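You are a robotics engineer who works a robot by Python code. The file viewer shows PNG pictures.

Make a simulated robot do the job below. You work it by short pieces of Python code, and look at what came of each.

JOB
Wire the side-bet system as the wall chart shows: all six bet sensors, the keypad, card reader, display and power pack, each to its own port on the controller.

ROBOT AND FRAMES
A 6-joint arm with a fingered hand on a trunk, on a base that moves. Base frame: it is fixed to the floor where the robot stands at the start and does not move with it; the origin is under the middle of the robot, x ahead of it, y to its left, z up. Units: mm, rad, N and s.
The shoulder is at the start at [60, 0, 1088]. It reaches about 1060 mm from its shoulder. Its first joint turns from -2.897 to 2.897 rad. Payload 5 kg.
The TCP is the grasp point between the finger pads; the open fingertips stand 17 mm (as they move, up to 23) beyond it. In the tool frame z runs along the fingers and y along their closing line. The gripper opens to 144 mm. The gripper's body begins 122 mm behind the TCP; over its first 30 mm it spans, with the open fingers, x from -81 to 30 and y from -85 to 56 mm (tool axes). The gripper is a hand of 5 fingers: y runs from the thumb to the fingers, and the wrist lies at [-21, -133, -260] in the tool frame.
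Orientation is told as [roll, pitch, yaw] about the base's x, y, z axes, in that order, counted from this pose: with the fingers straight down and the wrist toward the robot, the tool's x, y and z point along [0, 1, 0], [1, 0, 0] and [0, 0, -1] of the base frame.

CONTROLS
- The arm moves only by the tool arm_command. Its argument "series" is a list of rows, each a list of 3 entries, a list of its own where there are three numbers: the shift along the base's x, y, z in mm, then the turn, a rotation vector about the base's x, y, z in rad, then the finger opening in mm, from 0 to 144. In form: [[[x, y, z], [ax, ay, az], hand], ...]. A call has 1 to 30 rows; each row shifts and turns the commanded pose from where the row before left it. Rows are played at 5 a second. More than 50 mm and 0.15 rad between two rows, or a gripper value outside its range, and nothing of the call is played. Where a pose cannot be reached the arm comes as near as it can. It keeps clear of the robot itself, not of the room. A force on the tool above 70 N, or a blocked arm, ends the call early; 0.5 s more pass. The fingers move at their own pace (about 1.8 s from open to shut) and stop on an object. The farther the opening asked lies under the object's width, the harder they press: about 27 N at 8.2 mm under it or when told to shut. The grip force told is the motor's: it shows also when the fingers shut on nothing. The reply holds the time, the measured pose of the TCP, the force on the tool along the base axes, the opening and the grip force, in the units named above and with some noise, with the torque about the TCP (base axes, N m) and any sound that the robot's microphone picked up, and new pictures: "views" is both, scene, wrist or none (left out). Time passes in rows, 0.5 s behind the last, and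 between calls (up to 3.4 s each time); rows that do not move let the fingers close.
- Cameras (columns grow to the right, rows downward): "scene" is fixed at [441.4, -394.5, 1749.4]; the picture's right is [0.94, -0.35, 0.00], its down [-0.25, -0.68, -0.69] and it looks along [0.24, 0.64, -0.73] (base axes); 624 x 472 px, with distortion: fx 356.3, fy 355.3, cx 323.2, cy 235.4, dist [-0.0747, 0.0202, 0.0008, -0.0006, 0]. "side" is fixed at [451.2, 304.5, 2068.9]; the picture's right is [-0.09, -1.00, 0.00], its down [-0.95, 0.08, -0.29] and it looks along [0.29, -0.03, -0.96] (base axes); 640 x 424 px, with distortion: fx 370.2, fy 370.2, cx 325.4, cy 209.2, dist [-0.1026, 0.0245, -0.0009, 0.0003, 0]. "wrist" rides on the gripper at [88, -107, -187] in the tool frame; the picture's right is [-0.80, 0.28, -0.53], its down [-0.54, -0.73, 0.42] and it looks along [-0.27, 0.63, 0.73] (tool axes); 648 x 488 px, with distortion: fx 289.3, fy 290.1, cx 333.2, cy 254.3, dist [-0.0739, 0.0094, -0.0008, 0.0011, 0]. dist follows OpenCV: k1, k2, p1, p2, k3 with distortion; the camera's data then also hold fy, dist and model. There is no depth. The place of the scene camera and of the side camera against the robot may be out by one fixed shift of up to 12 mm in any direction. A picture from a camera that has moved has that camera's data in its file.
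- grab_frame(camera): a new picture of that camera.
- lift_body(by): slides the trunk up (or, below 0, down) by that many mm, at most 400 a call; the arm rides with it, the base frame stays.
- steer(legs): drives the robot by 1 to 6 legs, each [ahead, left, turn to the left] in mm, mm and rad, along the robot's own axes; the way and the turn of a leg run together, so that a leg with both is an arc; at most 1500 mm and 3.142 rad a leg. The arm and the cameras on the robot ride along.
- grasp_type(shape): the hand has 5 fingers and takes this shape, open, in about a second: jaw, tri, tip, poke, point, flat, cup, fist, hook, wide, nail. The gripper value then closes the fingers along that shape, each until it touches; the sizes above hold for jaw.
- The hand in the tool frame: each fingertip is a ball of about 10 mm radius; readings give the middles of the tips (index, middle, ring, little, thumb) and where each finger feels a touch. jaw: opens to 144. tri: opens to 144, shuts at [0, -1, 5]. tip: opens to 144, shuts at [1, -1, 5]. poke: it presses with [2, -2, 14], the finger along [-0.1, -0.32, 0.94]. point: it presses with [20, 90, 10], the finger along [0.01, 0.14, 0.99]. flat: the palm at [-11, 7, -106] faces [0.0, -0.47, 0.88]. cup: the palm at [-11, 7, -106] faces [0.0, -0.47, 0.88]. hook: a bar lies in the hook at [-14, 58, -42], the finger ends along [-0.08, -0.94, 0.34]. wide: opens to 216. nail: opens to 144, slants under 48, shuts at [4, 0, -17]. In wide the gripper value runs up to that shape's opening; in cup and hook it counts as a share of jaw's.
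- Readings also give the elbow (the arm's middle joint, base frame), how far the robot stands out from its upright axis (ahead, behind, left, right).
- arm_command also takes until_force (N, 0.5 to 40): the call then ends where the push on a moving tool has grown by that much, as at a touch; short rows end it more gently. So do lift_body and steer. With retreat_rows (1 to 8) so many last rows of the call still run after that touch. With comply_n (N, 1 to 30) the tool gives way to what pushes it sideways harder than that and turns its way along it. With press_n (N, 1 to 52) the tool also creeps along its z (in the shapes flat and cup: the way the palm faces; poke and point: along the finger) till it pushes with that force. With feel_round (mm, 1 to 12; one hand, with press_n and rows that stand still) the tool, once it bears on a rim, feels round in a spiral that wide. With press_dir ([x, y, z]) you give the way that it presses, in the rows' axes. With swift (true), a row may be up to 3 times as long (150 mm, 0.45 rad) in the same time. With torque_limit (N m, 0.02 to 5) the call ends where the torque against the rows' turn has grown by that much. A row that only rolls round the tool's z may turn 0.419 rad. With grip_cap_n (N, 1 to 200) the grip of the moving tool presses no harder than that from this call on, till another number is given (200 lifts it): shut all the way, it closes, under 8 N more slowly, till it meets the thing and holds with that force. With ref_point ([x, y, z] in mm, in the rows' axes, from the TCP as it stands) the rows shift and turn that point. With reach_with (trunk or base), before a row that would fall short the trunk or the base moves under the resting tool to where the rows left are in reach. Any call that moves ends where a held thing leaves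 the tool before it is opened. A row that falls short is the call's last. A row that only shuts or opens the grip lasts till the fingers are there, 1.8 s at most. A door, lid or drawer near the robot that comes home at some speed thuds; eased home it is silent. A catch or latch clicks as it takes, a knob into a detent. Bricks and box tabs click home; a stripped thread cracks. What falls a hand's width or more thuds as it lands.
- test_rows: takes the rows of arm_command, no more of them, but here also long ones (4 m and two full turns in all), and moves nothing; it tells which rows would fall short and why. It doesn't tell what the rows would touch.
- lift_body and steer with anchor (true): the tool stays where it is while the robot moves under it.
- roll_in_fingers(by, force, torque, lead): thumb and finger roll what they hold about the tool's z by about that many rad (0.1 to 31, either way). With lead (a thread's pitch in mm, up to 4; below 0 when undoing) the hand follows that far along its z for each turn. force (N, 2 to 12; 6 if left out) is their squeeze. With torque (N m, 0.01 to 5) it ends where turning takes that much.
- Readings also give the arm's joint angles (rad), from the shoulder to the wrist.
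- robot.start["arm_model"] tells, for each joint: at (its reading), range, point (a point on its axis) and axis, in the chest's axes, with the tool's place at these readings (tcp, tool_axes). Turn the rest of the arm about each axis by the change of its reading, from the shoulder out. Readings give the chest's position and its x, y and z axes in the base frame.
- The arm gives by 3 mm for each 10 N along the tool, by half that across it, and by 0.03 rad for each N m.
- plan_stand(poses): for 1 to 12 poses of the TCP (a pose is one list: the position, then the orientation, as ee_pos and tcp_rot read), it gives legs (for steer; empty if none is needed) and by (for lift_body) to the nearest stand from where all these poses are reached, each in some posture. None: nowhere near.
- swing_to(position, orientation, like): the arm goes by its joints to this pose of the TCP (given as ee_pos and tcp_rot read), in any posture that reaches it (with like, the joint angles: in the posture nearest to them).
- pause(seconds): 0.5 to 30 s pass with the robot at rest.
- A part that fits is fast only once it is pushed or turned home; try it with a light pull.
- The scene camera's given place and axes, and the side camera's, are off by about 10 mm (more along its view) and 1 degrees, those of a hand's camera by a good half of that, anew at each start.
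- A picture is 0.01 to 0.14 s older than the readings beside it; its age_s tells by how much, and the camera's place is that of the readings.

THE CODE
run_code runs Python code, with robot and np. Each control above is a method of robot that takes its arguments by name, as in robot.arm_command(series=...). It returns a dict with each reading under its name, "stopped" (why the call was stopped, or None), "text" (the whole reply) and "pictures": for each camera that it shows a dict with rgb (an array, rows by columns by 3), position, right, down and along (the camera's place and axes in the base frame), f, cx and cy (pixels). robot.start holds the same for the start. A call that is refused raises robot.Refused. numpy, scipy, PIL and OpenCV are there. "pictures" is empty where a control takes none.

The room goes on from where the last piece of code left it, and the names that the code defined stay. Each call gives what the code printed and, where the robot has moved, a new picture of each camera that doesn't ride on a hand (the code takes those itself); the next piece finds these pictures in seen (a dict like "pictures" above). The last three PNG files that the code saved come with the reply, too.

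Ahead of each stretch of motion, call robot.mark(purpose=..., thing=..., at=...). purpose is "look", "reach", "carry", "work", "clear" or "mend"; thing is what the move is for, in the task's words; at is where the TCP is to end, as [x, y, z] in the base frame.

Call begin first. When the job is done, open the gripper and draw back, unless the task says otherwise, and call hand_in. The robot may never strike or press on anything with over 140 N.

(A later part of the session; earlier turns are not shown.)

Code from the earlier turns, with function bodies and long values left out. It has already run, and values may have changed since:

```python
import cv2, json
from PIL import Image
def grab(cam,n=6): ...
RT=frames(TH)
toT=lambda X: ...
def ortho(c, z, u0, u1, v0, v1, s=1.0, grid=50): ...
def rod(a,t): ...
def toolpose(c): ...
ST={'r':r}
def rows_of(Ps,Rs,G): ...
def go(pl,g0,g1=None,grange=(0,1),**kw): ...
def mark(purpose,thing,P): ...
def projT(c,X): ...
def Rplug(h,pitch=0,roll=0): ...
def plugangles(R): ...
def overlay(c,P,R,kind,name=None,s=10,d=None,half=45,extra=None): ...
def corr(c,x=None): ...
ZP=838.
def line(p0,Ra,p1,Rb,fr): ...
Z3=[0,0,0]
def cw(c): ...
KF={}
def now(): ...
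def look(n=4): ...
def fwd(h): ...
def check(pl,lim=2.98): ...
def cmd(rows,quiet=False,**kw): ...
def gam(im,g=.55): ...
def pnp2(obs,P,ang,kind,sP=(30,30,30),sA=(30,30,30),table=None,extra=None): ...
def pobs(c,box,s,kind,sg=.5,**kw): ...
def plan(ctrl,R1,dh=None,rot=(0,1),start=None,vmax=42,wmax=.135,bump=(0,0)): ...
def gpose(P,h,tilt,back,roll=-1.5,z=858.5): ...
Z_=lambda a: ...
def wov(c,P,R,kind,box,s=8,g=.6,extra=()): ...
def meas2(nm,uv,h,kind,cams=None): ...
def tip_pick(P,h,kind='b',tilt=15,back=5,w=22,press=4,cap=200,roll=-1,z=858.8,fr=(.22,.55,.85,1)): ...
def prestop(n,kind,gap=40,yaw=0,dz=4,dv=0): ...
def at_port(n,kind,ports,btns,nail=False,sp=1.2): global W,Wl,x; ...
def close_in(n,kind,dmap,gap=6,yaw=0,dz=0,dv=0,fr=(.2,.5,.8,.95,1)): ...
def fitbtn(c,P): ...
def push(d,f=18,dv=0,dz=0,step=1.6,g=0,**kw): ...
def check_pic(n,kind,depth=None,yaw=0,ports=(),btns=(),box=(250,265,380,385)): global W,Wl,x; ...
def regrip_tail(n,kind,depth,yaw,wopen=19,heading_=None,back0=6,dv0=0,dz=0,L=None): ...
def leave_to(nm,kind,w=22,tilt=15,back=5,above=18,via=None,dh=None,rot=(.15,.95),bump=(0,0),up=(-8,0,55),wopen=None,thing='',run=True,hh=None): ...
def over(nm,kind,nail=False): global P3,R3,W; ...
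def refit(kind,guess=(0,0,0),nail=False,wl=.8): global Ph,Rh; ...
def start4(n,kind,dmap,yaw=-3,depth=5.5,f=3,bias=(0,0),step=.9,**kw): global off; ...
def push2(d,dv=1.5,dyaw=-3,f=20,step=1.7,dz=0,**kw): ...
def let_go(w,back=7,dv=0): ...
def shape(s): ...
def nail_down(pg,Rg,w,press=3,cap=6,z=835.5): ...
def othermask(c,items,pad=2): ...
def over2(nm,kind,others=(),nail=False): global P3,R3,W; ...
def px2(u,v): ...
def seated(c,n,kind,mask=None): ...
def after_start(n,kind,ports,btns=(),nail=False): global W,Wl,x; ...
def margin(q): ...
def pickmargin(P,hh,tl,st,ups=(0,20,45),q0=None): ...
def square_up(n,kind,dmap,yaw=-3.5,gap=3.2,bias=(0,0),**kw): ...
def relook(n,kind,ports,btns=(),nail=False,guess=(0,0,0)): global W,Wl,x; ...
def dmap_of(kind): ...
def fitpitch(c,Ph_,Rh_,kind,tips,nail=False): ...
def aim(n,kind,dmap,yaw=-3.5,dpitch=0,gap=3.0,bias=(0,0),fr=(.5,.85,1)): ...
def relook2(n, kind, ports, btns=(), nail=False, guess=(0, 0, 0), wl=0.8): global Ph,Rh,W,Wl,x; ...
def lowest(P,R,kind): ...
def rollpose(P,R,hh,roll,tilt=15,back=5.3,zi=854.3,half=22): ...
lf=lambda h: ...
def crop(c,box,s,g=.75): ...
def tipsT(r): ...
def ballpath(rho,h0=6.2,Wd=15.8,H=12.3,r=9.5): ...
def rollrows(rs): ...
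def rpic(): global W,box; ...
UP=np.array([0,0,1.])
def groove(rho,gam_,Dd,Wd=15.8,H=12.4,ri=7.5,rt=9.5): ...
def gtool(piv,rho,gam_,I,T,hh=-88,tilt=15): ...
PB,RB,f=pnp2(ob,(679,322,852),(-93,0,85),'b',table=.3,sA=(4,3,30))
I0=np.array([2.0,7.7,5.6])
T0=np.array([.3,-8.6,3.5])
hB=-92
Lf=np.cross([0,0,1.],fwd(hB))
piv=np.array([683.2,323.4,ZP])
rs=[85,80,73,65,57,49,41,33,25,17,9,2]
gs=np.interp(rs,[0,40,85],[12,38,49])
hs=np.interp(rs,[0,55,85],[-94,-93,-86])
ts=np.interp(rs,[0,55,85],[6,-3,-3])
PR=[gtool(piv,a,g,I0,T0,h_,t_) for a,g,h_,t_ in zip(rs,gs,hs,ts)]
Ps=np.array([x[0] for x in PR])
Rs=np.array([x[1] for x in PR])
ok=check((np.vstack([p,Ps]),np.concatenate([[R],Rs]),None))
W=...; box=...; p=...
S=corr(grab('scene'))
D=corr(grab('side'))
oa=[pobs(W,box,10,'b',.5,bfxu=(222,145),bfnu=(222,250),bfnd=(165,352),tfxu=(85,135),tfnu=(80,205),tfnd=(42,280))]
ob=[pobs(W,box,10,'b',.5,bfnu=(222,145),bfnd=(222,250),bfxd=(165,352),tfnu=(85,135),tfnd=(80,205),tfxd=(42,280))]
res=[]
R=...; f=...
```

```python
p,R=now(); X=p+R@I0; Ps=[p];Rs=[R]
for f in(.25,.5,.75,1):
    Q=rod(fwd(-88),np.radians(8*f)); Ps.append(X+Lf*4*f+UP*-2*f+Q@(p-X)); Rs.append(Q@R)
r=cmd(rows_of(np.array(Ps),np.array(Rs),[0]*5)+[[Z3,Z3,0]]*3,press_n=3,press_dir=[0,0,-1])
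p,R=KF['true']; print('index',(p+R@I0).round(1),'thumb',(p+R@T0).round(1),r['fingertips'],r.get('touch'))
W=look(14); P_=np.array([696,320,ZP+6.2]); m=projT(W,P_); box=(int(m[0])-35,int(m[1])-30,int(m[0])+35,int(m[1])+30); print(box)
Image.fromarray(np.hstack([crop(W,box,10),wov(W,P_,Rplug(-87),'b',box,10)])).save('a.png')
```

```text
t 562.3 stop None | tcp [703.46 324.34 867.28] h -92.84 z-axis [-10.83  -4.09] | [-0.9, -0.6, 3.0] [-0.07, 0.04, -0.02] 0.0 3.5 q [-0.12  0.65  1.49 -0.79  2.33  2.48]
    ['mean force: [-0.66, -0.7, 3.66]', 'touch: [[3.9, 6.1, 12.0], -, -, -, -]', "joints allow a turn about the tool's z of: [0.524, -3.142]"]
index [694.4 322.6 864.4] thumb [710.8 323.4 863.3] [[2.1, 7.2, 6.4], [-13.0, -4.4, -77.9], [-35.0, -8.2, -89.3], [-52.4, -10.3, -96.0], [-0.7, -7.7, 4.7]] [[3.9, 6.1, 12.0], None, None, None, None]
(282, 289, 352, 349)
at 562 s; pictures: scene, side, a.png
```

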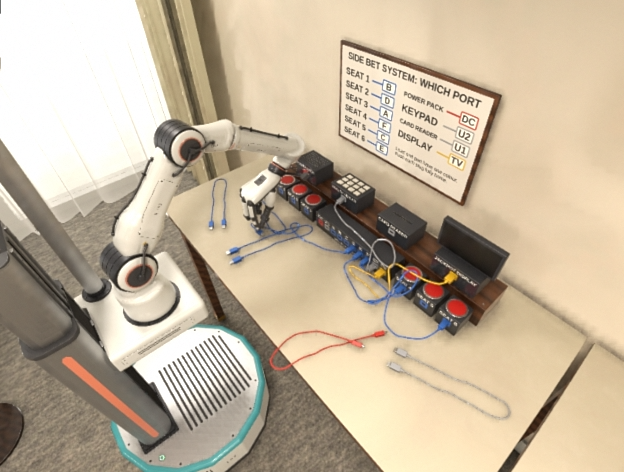

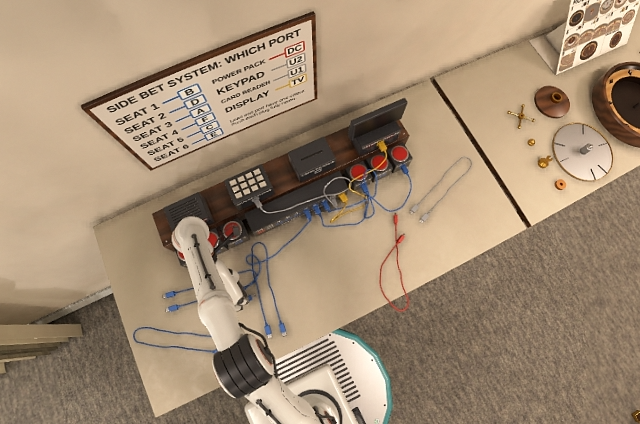

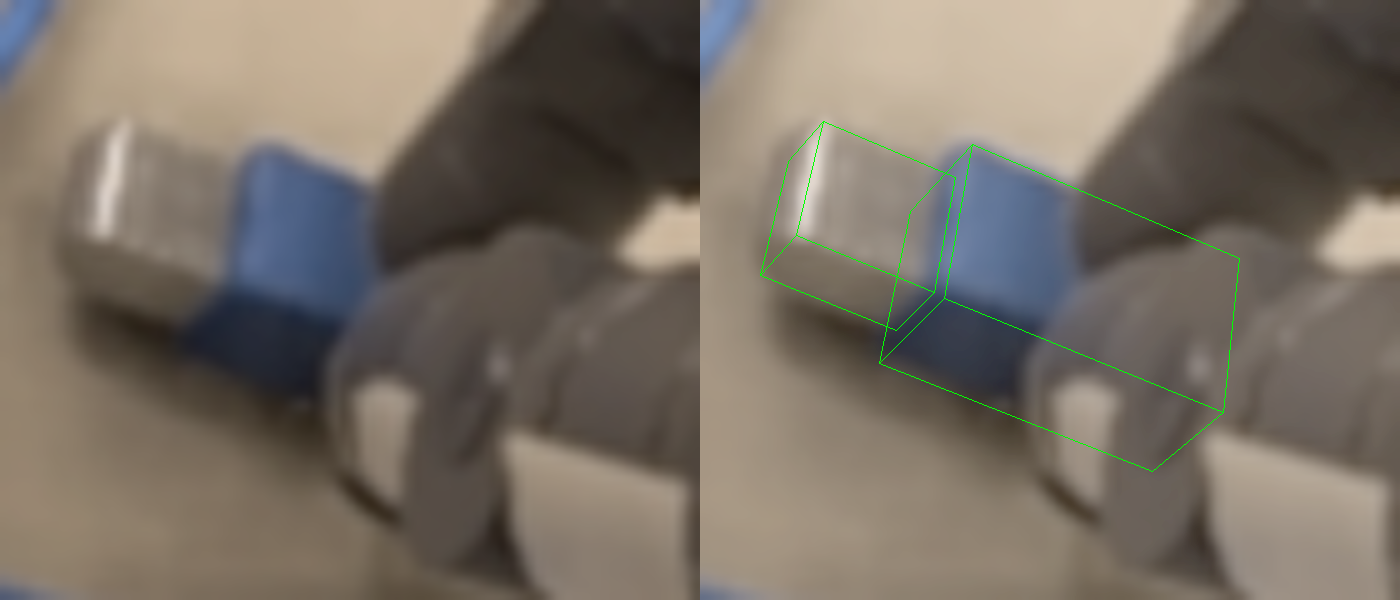

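```python
r=cmd([[Z3,Z3,0]]*10)
P_=np.array([695.7,319.6,ZP+6.2]); pg,Rg=gpose(P_-Lf*2,-87,15,5.3,3,858.8); p,R=now(); pa=pg+[0,0,16]
pl=plan([p+[0,0,10],pa+[2,0,3],pa],Rg,wmax=.09); print(len(pl[0]))
if check(pl):
    mark('mend','Seat 2 plug',pg); r=go(pl,0,23,grange=(.25,.5)); print(r['fingertips'])
    W=look(14); m=projT(W,P_); box=(int(m[0])-35,int(m[1])-30,int(m[0])+35,int(m[1])+30); print(box)
    Image.fromarray(np.hstack([crop(W,box,10),wov(W,P_,Rplug(-87),'b',box,10)])).save('a.png')
    Image.fromarray(gam(ortho(W,847,630,830,220,440,5,grid=20),.8)).save('c.png')
```

```text
t 564.4 stop None | tcp [703.34 324.4  867.32] h -92.84 z-axis [-10.83  -4.09] | [-0.8, -0.6, 3.9] [-0.05, 0.06, -0.03] 0.0 4.4 q [-0.12  0.65  1.49 -0.79  2.33  2.47]
    ['mean force: [-0.84, -0.26, 3.42]', 'touch: [[4.9, 6.3, 11.8], -, -, -, -]', "joints allow a turn about the tool's z of: [0.524, -3.142]"]
7
rows 6 maxerr 0.0 max dq 0.09 qmax [-0.12  0.65  1.72 -0.74  2.33  2.81] qmin [-0.26  0.45  1.49 -0.79  1.96  2.47] end [-0.26  0.45  1.72 -0.74  1.96  2.81]
t 566.0 stop None | tcp [691.53 326.95 875.29] h -86.99 z-axis [  3.76 -14.61] | [-1.5, 0.4, 0.3] [0.0, 0.02, -0.02] 23.8 0.0 q [-0.26  0.44  1.72 -0.74  1.97  2.81]
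    ["joints allow a turn about the tool's z of: [0.175, -3.142]"]
[[0.7, 22.0, 6.2], [-11.7, -5.0, -67.0], [-34.7, -10.2, -79.4], [-51.9, -11.5, -88.4], [-0.2, -22.3, 4.7]]
(278, 298, 348, 358)
at 566 s; pictures: scene, side, a.png, c.png
```

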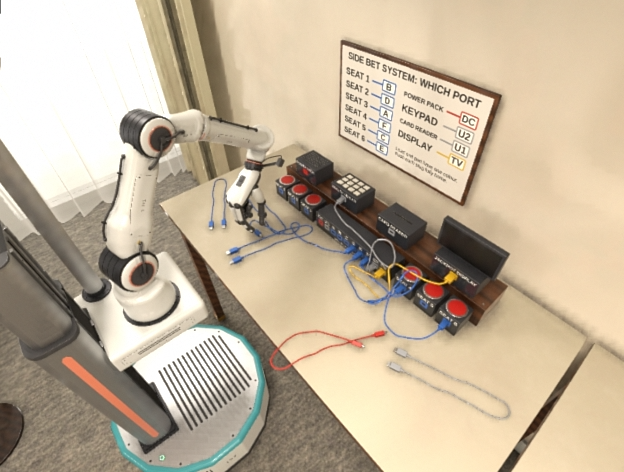

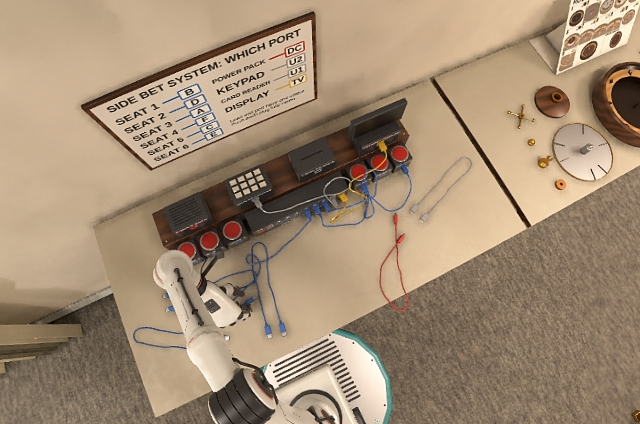

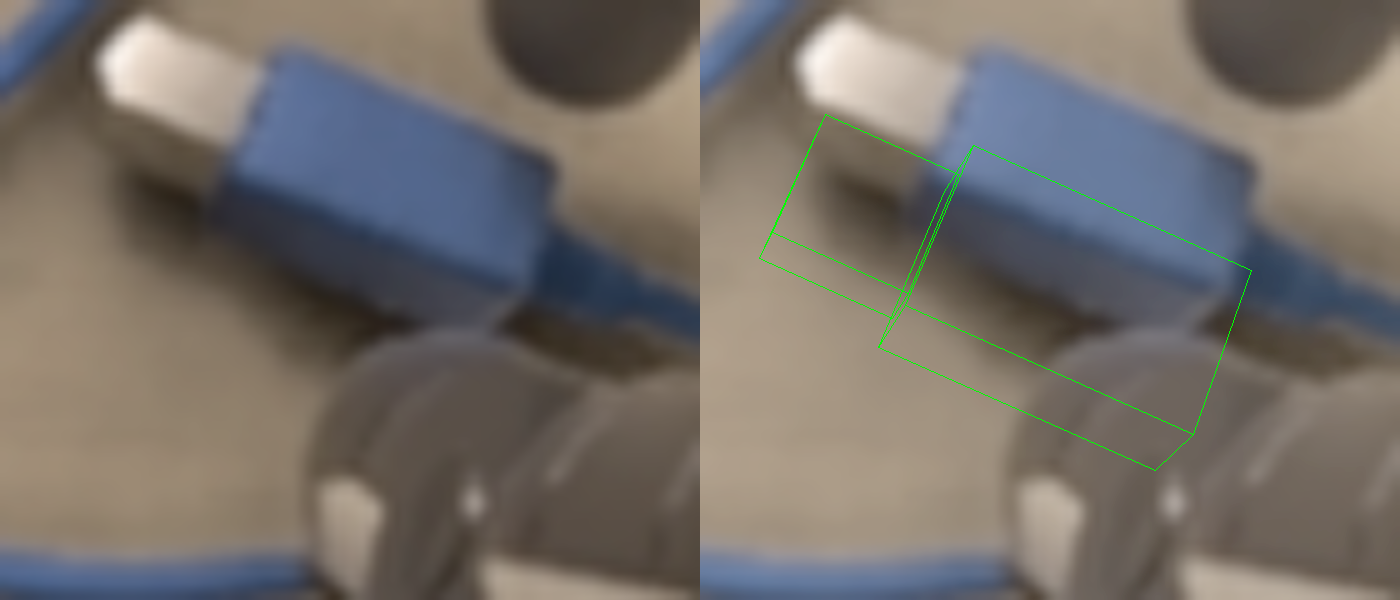

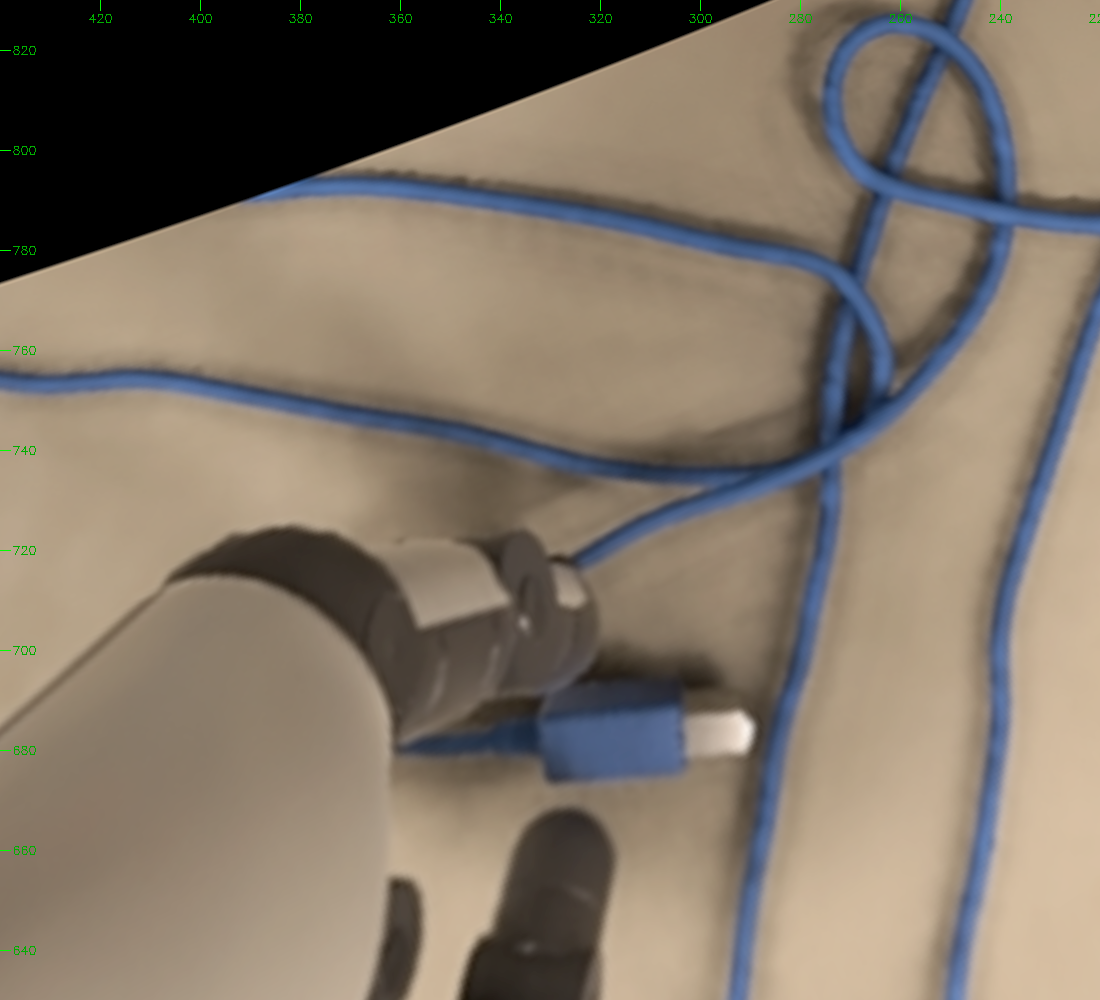

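```python
ob=[pobs(W,box,10,'b',.5,bfnu=(283,42),bfnd=(228,172),bfxd=(203,222),brnu=(558,165),brnd=(522,295),tfnu=(135,12),tfnd=(100,92))]
PB,RB,f=pnp2(ob,(685,317,852),(-87,0,90),'b',table=.3,sA=(30,4,20)); print(PB.round(1),plugangles(RB).round(1),f.round(1))
hB=plugangles(RB)[0]; Lf=np.cross([0,0,1.],fwd(hB)); piv=np.r_[PB[:2],ZP]-Lf*6.2-fwd(hB)*3.5
p,R=now(); TH=np.array([0,-22.7,4]); print('thumb',(p+R@TH).round(1),'pivot',piv.round(1))
pts=[(29,21),(24,18),(20.5,18.7),(16.5,20.8),(12,22.8),(7,23.9),(2,24),(2,28),(8,29)]
Ps=np.array([p]+[piv+Lf*x+UP*z-R@TH for x,z in pts])
P_=np.r_[PB[:2],ZP+6.2]-Lf*14.1; pg,Rg=gpose(P_,hB,15,5.3,-1,858.8); Ps=np.vstack([Ps,pg+[0,0,17]]); Rs=np.array([R]*(len(Ps)-2)+list(line(p,R,p,Rg,[.5,1])[1][1:]))
if check((Ps,Rs,None)):
    mark('mend','Seat 2 plug',pg); r=cmd(rows_of(Ps,Rs,[23]*len(Ps)),until_force=6)
    W=look(14); m=projT(W,P_); box=(int(m[0])-35,int(m[1])-30,int(m[0])+35,int(m[1])+30); print(box)
    Image.fromarray(np.hstack([crop(W,box,10),wov(W,P_,Rplug(hB),'b',box,10)])).save('a.png')
    Image.fromarray(gam(ortho(W,847,630,830,220,440,5,grid=20),.8)).save('c.png')
```

```text
[686.5 316.5 852.3] [-86.4  -1.1  86.2] [-0.1  0.5  0.4 -0.5 -0.2 -0.4  0.9  0.2 -1.  -0.4 -0.2  1.4  0.3 -0.2  0.1 -0.   0.   0.  -0.3 -0.2  0.1]
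thumb [714.4 327.4 872.6] pivot [680.1 319.7 844. ]
rows 10 maxerr 0.0 max dq 0.06 qmax [-0.25  0.45  1.84 -0.7   2.03  2.85] qmin [-0.26  0.37  1.72 -0.76  1.89  2.77] end [-0.25  0.45  1.74 -0.76  2.03  2.77]
t 568.8 stop None | tcp [670.41 322.8  876.17] h -86.42 z-axis [ -0.08 -14.88] | [0.6, 0.0, -0.2] [-0.01, 0.01, -0.02] 23.8 0.1 q [-0.25  0.44  1.75 -0.76  2.02  2.77]
    ["joints allow a turn about the tool's z of: [0.175, -2.967]"]
(279, 298, 349, 358)
at 569 s; pictures: scene, side, a.png, c.png
```

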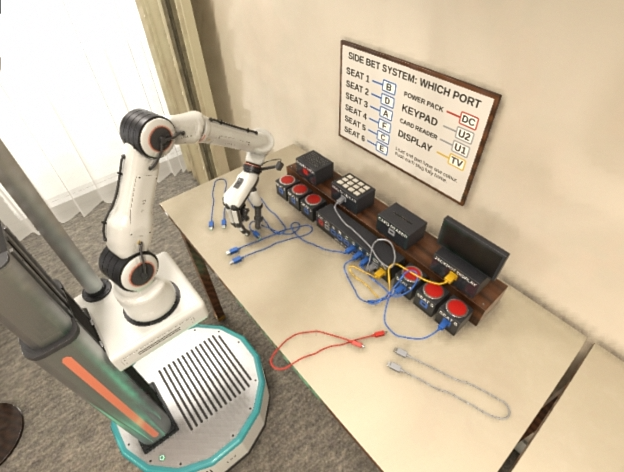

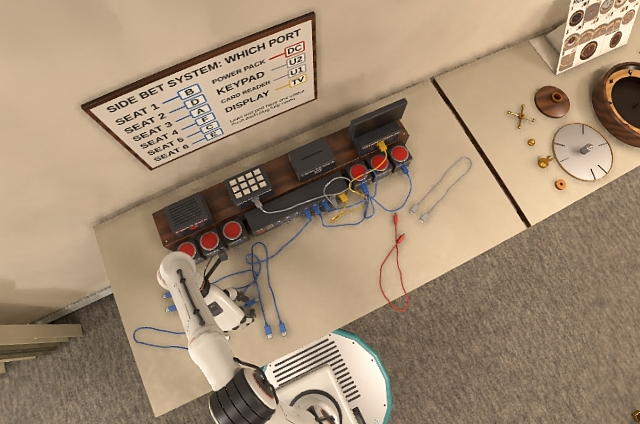

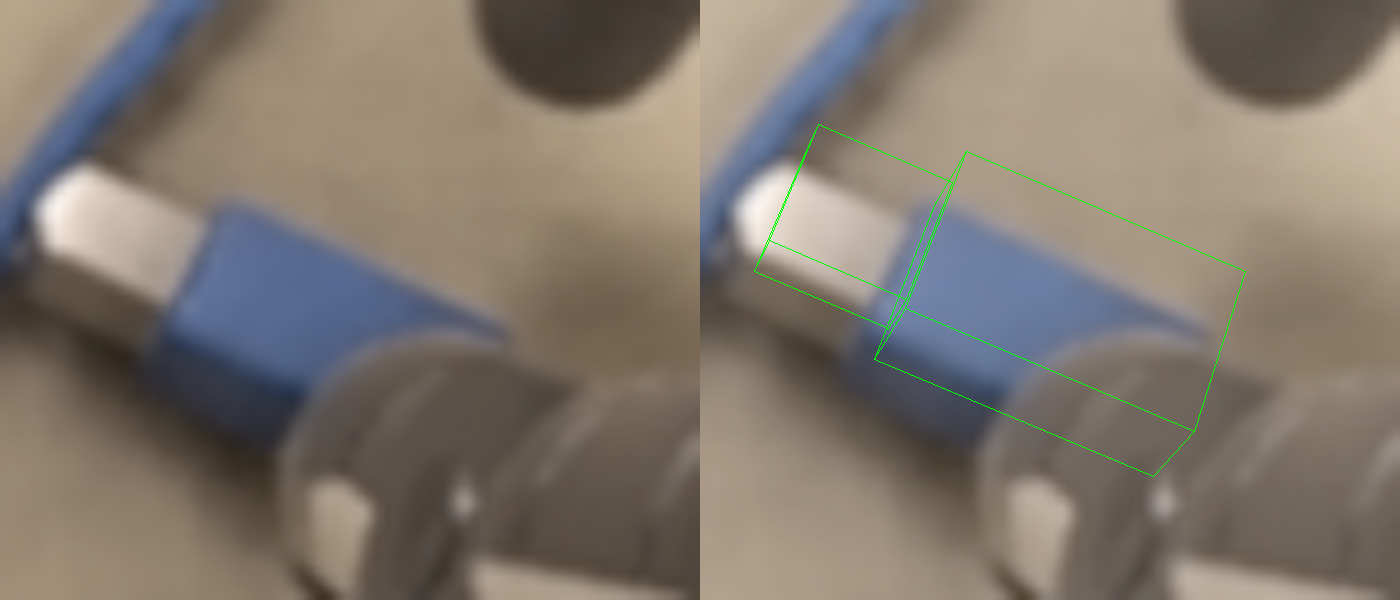

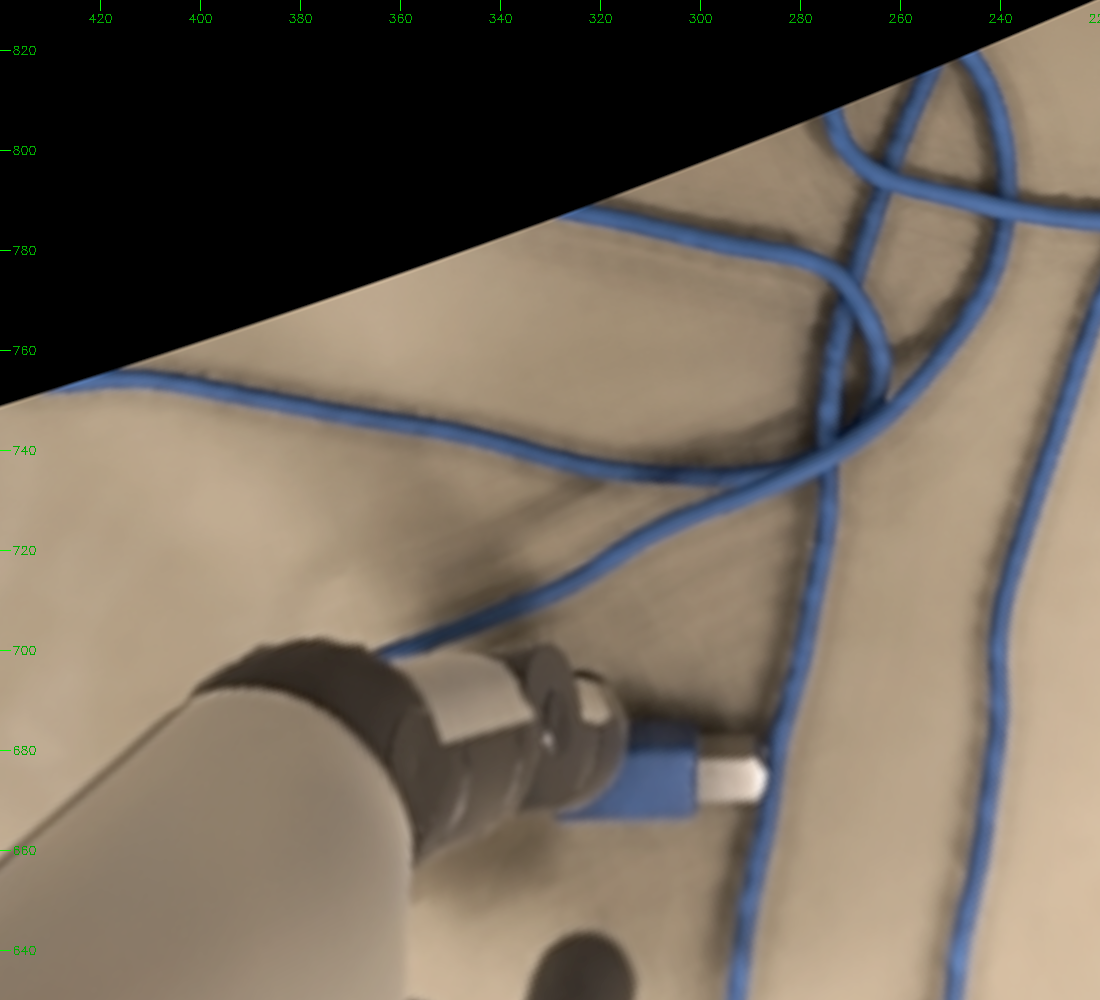

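```python
ob=[pobs(W,box,10,'b',.5,bfnu=(222,197),bfnd=(163,322),bfxd=(135,378),brnu=(510,330),tfnu=(72,160),tfnd=(35,238))]
PB,RB,f=pnp2(ob,(679,314,852),(-90,0,90),'b',table=.3,sA=(30,4,20)); print(PB.round(1),plugangles(RB).round(1),f.round(1))
hB=plugangles(RB)[0]; Lf=np.cross([0,0,1.],fwd(hB)); piv=np.r_[PB[:2],ZP]+Lf*6.0-fwd(hB)*4.5
pt,Rt=gtool(piv,88,51,I0,T0,-86,-3); ph=pt+UP*4-Lf*2; p,R=now()
pl=plan([p+[0,0,10],ph+[-2,0,9],ph],Rt,wmax=.11)
if check(pl):
    mark('mend','Seat 2 plug',pt); r=go(pl,23,0,grange=(.15,.7),grip_cap_n=4); print(r['fingertips'])
    W=look(14); m=projT(W,PB); box=(int(m[0])-35,int(m[1])-30,int(m[0])+35,int(m[1])+30); print(box,RT@W['position'])
    Image.fromarray(np.hstack([crop(W,box,10),wov(W,PB,RB,'b',box,10)])).save('a.png')
```

```text
[678.4 313.7 852.4] [-89.5  -1.4  86.1] [ 0.3 -0.4  0.2  0.   0.  -0.1 -0.4  0.1 -0.1  0.8 -0.  -0.3 -0.  -0.   0.   0.  -0.4 -0.2  0. ]
rows 8 maxerr 0.0 max dq 0.13 qmax [-0.11  0.44  2.24 -0.29  2.02  2.84] qmin [-0.25 -0.03  1.75 -0.76  1.24  2.77] end [-0.11 -0.03  2.24 -0.29  1.24  2.78]
t 570.9 stop None | tcp [666.86 318.72 872.26] h -84.50 z-axis [28.07  4.94] | [-0.2, 0.1, 0.4] [0.01, 0.01, 0.0] 0.0 3.5 q [-0.12 -0.04  2.25 -0.29  1.24  2.78]
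    ["joints allow a turn about the tool's z of: [1.745, -1.396]"]
[[1.7, 8.5, 5.5], [-12.5, -4.6, -66.9], [-34.7, -10.2, -79.4], [-51.6, -11.5, -87.2], [-0.3, -10.9, 4.2]]
(276, 291, 346, 351) [ 673.79  220.16 1085.54]
at 571 s; pictures: scene, side, a.png
```

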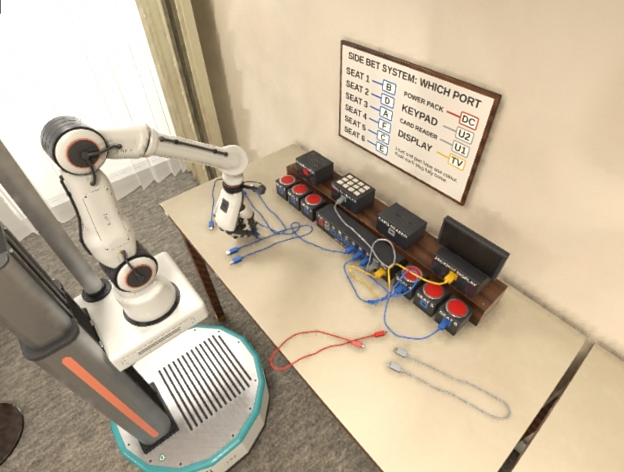

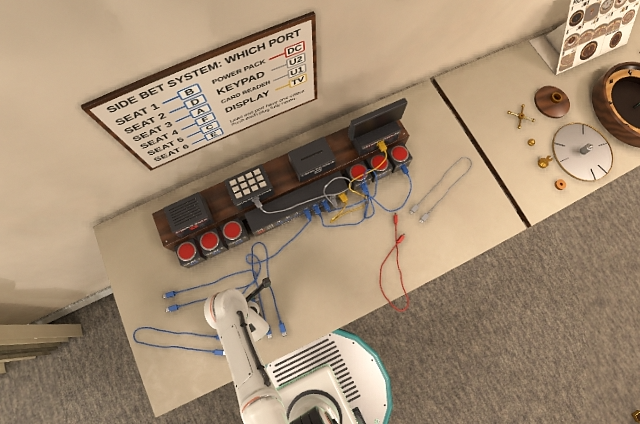

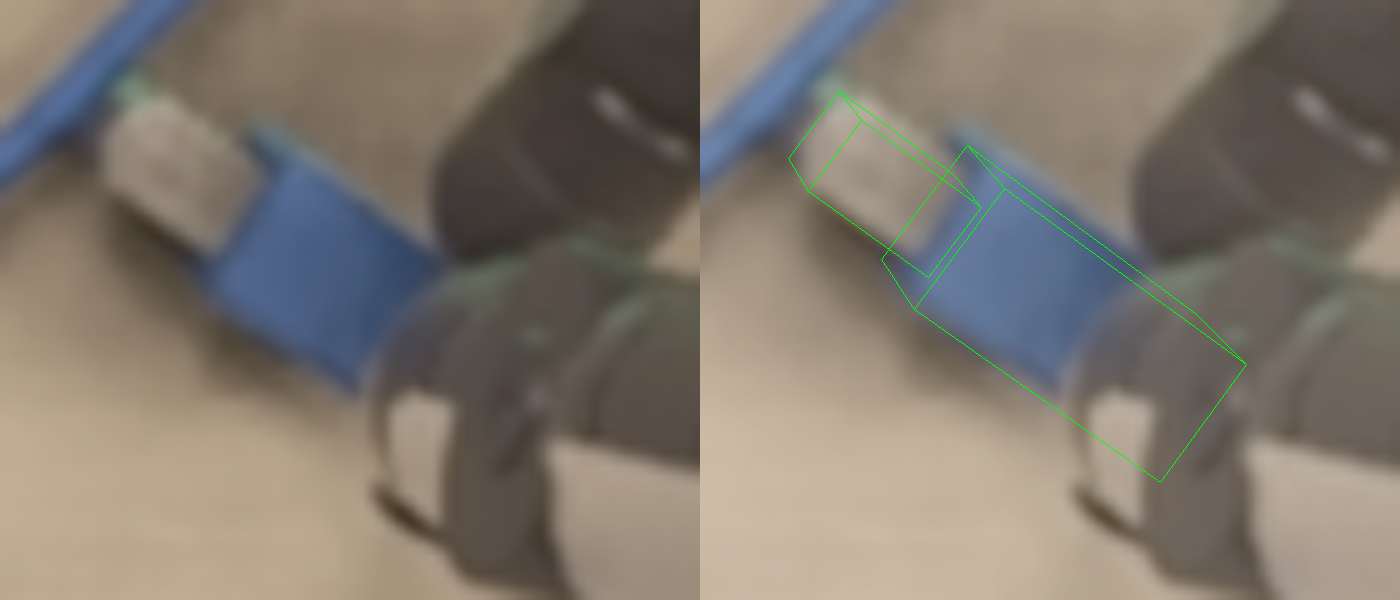

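```python
piv=np.array([683.4,317.5,ZP]); hB=-90; Lf=np.cross([0,0,1.],fwd(hB))
rs=[86,81,74,66,58,50,43,36,30]; gs=np.interp(rs,[30,55,75,86],[7,31,47,50]); hs=np.interp(rs,[30,55,86],[-92,-91,-86]); sl=np.interp(rs,[30,60,86],[3.5,3.5,0])
PR=[gtool(piv+Lf*s_,a,g,I0,T0,h_,-3) for a,g,h_,s_ in zip(rs,gs,hs,sl)]; Ps=np.array([x[0] for x in PR]); Rs=np.array([x[1] for x in PR])
p,R=now(); print(p,Ps[[0,4,-1]].round(1),'planned',(Ps[-1]+Rs[-1]@I0).round(1),(Ps[-1]+Rs[-1]@T0).round(1)); ok=check((np.vstack([p,Ps]),np.concatenate([[R],Rs]),None))
def gpic(P_,R_):
    global W,box
    r=ST['r']; p,R=KF['true']; ft=np.array(r['fingertips']); print('index',(p+R@ft[0]).round(1),'thumb',(p+R@ft[4]).round(1),ft[0],ft[4],r.get('touch'),toT(r['wrist_force']).round(1))
    W=look(14); m=projT(W,P_); box=(int(m[0])-35,int(m[1])-30,int(m[0])+35,int(m[1])+30); print(box)
    Image.fromarray(np.hstack([crop(W,box,10),wov(W,P_,R_,'b',box,10)])).save('a.png')
if ok:
    mark('mend','Seat 2 plug',Ps[-1])
    r=cmd(rows_of(*line(p,R,Ps[0],Rs[0],[.6,1])[:2],[0]*3))
    r=cmd([[Z3,Z3,0]]+rows_of(Ps,Rs,[0]*len(Ps))+[[Z3,Z3,0]]*2,press_n=4,press_dir=[0,0,-1])
    R_=Rplug(hB,0,30); gpic(piv+Lf*3.5+fwd(hB)*4.5+R_@[0,7.7,6],R_)
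```

```text
[666.86 318.72 872.26] [[668.6 318.2 868.7]
 [681.8 318.4 872. ]
 [689.1 318.5 872.3]] planned [683.2 317.  864.8] [698.4 318.  871.3]
rows 9 maxerr 0.0 max dq 0.11 qmax [-0.09  0.22  2.25 -0.29  1.59  2.78] qmin [-0.12 -0.04  1.96 -0.38  1.24  2.73] end [-0.09  0.22  1.96 -0.38  1.59  2.73]
t 571.8 stop None | tcp [668.55 318.22 868.53] h -84.55 z-axis [27.18  4.91] | [-0.6, -0.5, 2.5] [0.02, 0.02, -0.04] 0.0 4.1 q [-0.11 -0.01  2.23 -0.29  1.26  2.77]
    ["joints allow a turn about the tool's z of: [1.571, -1.396]"]
t 575.0 stop None | tcp [688.99 318.46 865.48] h -91.17 z-axis [15.55  2.48] | [-2.1, -0.7, 4.8] [0.01, -0.06, -0.04] 0.0 4.3 q [-0.09  0.22  1.97 -0.37  1.57  2.73]
    ['mean force: [-1.98, -0.47, 5.05]', "joints allow a turn about the tool's z of: [0.524, -2.094]"]
index [684.3 317.3 859.3] thumb [699.1 318.5 865. ] [1.6 5.7 6.3] [ -0.2 -10.1   4.9] None [-2.2  0.1  4.8]
(282, 288, 352, 348)
at 575 s; pictures: scene, side, a.png
```

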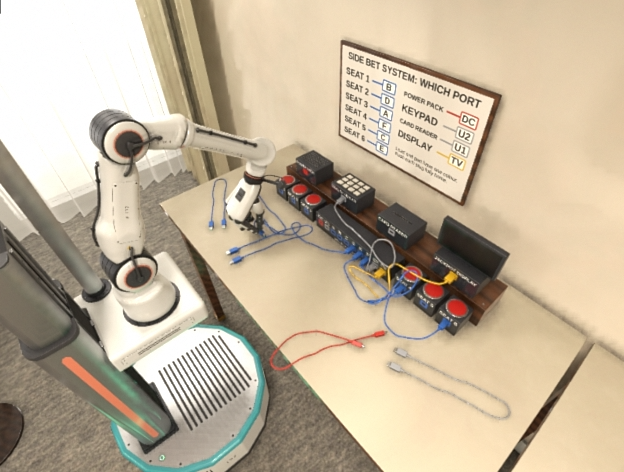

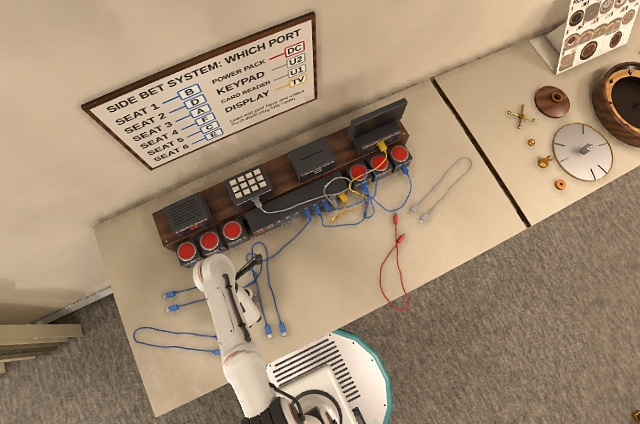

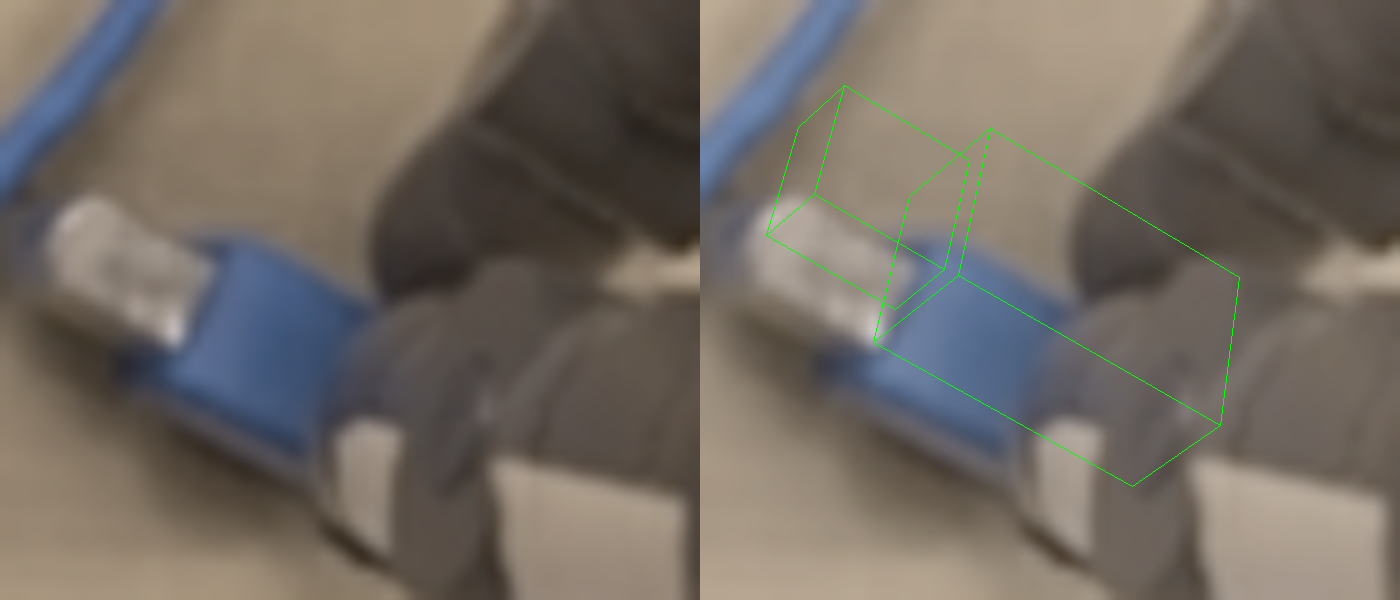

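```python
S=corr(grab('scene')); D=corr(grab('side')); print('cam',RT@W['position'])
oa=[pobs(W,box,10,'b',.5,bfxu=(240,238),bfnu=(168,372),bfnd=(112,368),tfxu=(98,197),tfnu=(48,262))]
ob=[pobs(W,box,10,'b',.5,bfnu=(240,238),bfnd=(168,372),bfxd=(112,368),tfnu=(98,197),tfnd=(48,262))]
res=[]
for nm,o,r0 in(('A',oa,0),('B',ob,90)):
    P,R,f=pnp2(o,(700,312,852),(-90,0,r0),'b',table=.3,sA=(6,8,60)); print(nm,P.round(1),plugangles(R).round(1),f.round(1)); res.append((P,R))
Image.fromarray(np.hstack([wov(W,P,R,'b',box,10) for P,R in res])).save('a.png')
Image.fromarray(np.vstack([np.hstack([overlay(c,P,R,'b',s=14,half=15) for c in (S,D)]) for P,R in res])).save('b.png')
Image.fromarray(gam(ortho(W,847,630,830,220,440,5,grid=20),.8)).save('c.png')
```

```text
cam [ 736.5   217.37 1073.65]
A [695.8 312.2 849.9] [-90.    0.    0.1] [ 2.2 -7.5 -0.3  0.6 -0.1  0.5  0.6 -9.8 -2.7  3.3 -0.1  0.  -0.1  0.   0.   0.  -0.1]
B [698.2 311.8 852.5] [-92.8  -3.   88.2] [ 1.1  0.2  0.5  0.5 -0.2 -0.  -1.1 -2.4 -0.2  0.3 -0.1 -0.   0.  -0.5 -0.4 -0.  -0.1]
at 575 s; pictures: a.png, b.png, c.png
```

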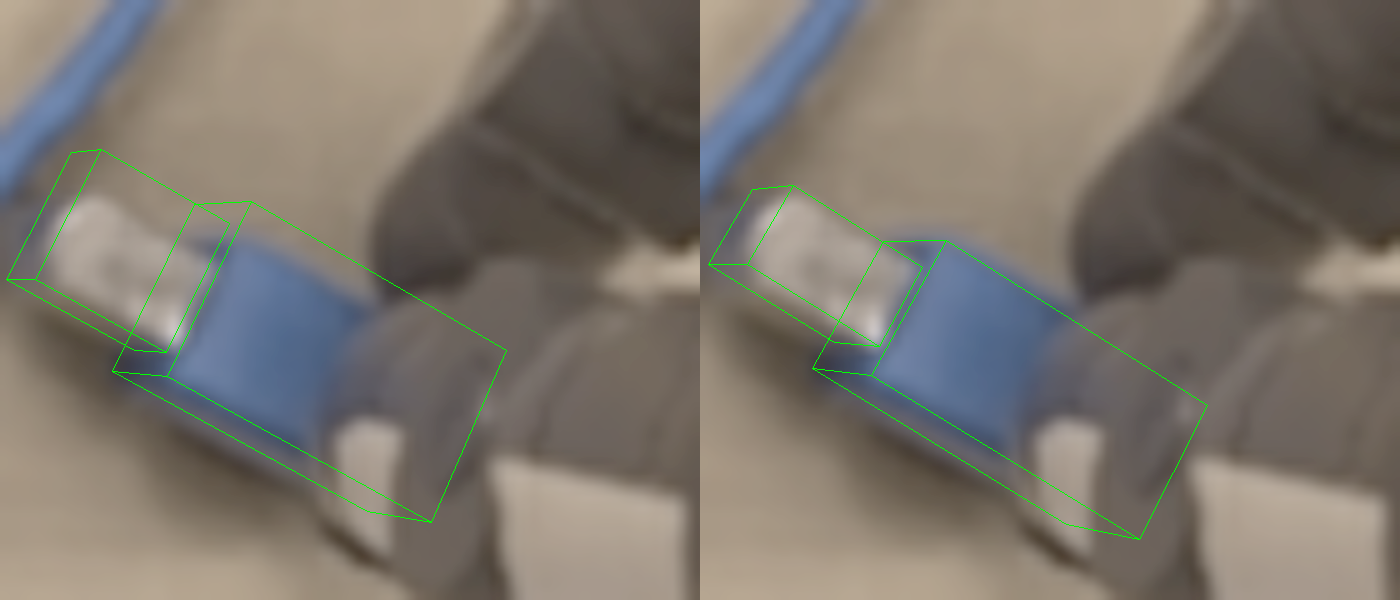

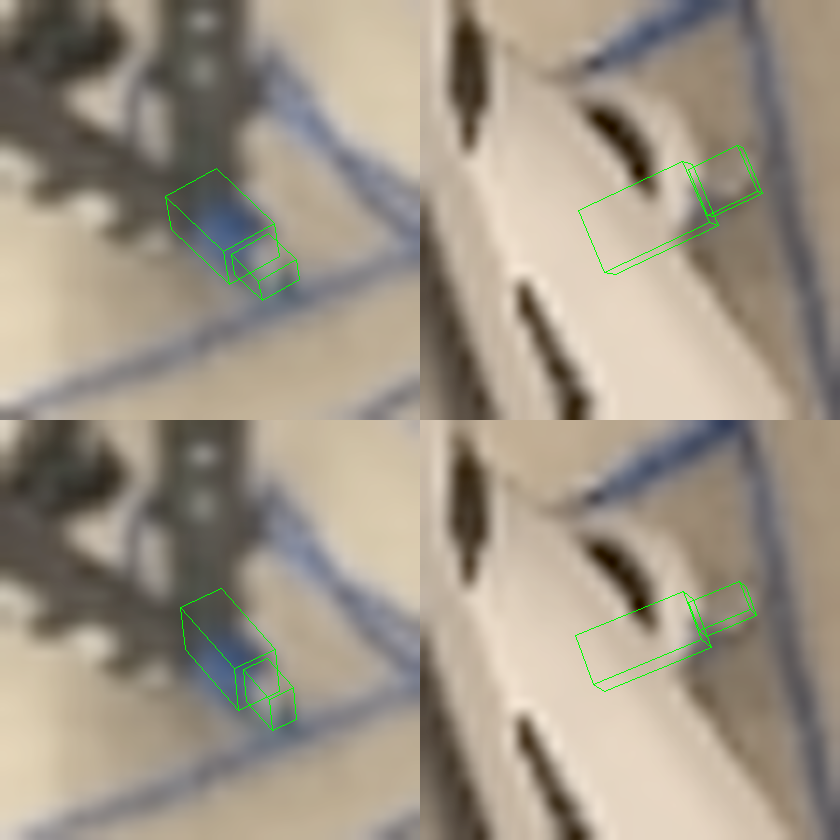

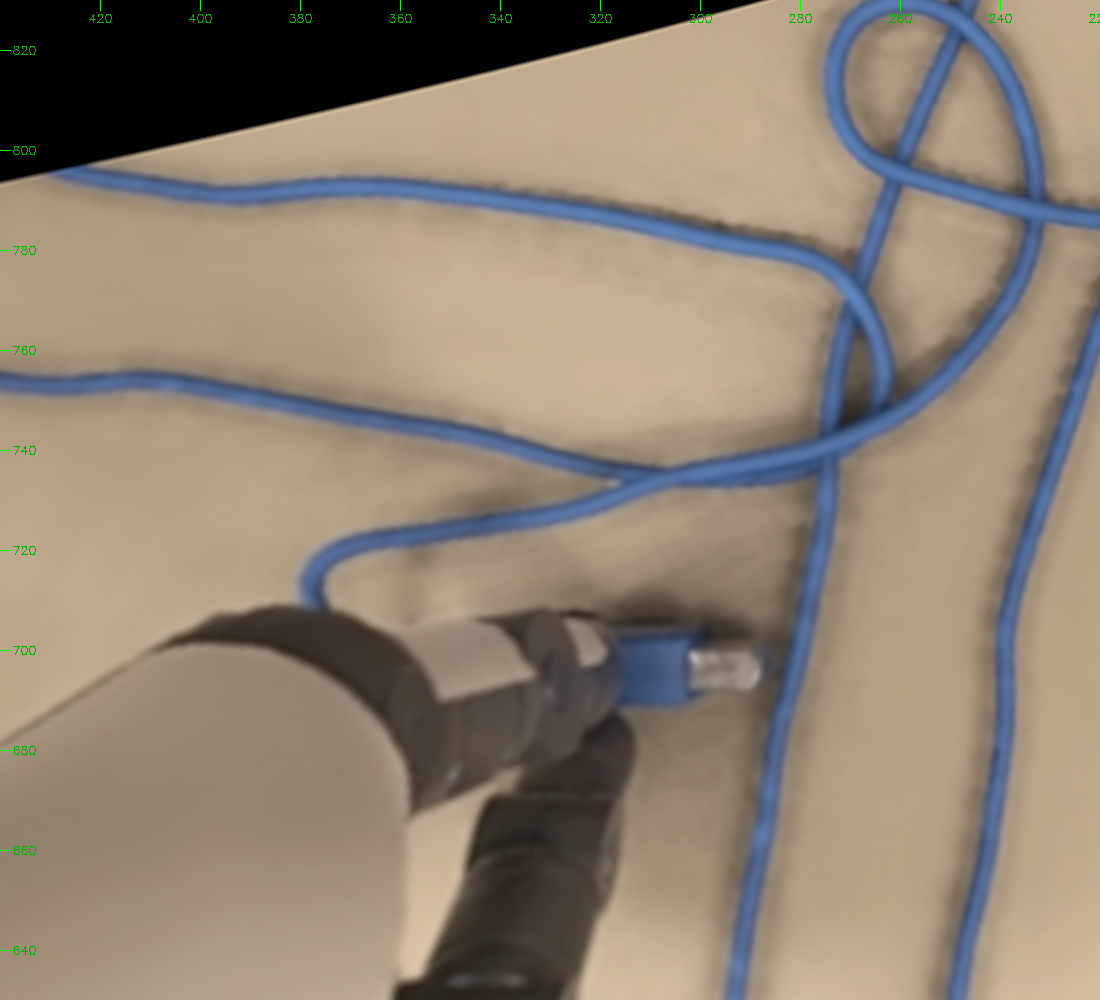

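```python
print(ST['r']['text']); print(toT(ST['r']['ee_pos']),KF['true'][0])
for c in (grab('wrist',1),): print(toolpose(c)[0])
Wf=W.copy(); bx=(275,295,365,365)
im=crop(W,bx,12,.6); p,R=KF['true']; ft=np.array(ST['r']['fingertips'])
for k,rr in((0,7.7),(4,9.3)):
    c=p+R@ft[k]; m=projT(W,c); d=np.linalg.norm(c-RT@W['position']); cv2.circle(im,(int((m[0]-bx[0]+.5)*12),int((m[1]-bx[1]+.5)*12)),int(rr/d*290*12*1.03),(255,0,255),1)
Image.fromarray(im).save('a.png')
ms=projT(S,np.array([695,315,856.])); bs=(int(ms[0])-20,int(ms[1])-22,int(ms[0])+20,int(ms[1])+18)
S=corr(grab('scene',20)); Image.fromarray(crop(S,bs,22,1.1)).save('b.png')
```

```text
time: 575.0
ee_pos: [527.7, 543.3, 866.1]
tcp_rot: [-0.055, 0.273, -2.809]
wrist_force: [-2.1, -0.7, 4.8]
mean force: [-1.98, -0.47, 5.05]
torque: [0.01, -0.06, -0.04]
gripper_width: 0.0
grip_force: 4.3
shape: tip
fingertips: [[1.6, 5.7, 6.3], [-12.2, -4.0, -77.9], [-34.4, -8.2, -89.7], [-51.6, -10.5, -96.9], [-0.2, -10.1, 4.9]]
joint angles: [-0.086, 0.22, 0.0, 1.97, -0.374, 1.573, 2.73]
elbow: [262.1, 411.2, 1359.1]
joints allow a turn about the tool's z of: [0.524, -2.094]
trunk travel left (down, up): [-433.0, 157.0]
robot x, y, heading: [101.0, 340.4, 0.361]
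stands out: [595.0, 319.0, 319.0, 319.0]
chest position: [98.7, 340.8, 1024.6]
chest axes: [[0.934, 0.3573, -0.0004], [-0.3573, 0.934, -0.0006], [0.0002, 0.0007, 1.0]]
[687.44 317.92 866.1 ] [688.08 318.43 867.01]
[688.35 319.33 868.69]
at 575 s; pictures: a.png, b.png
```

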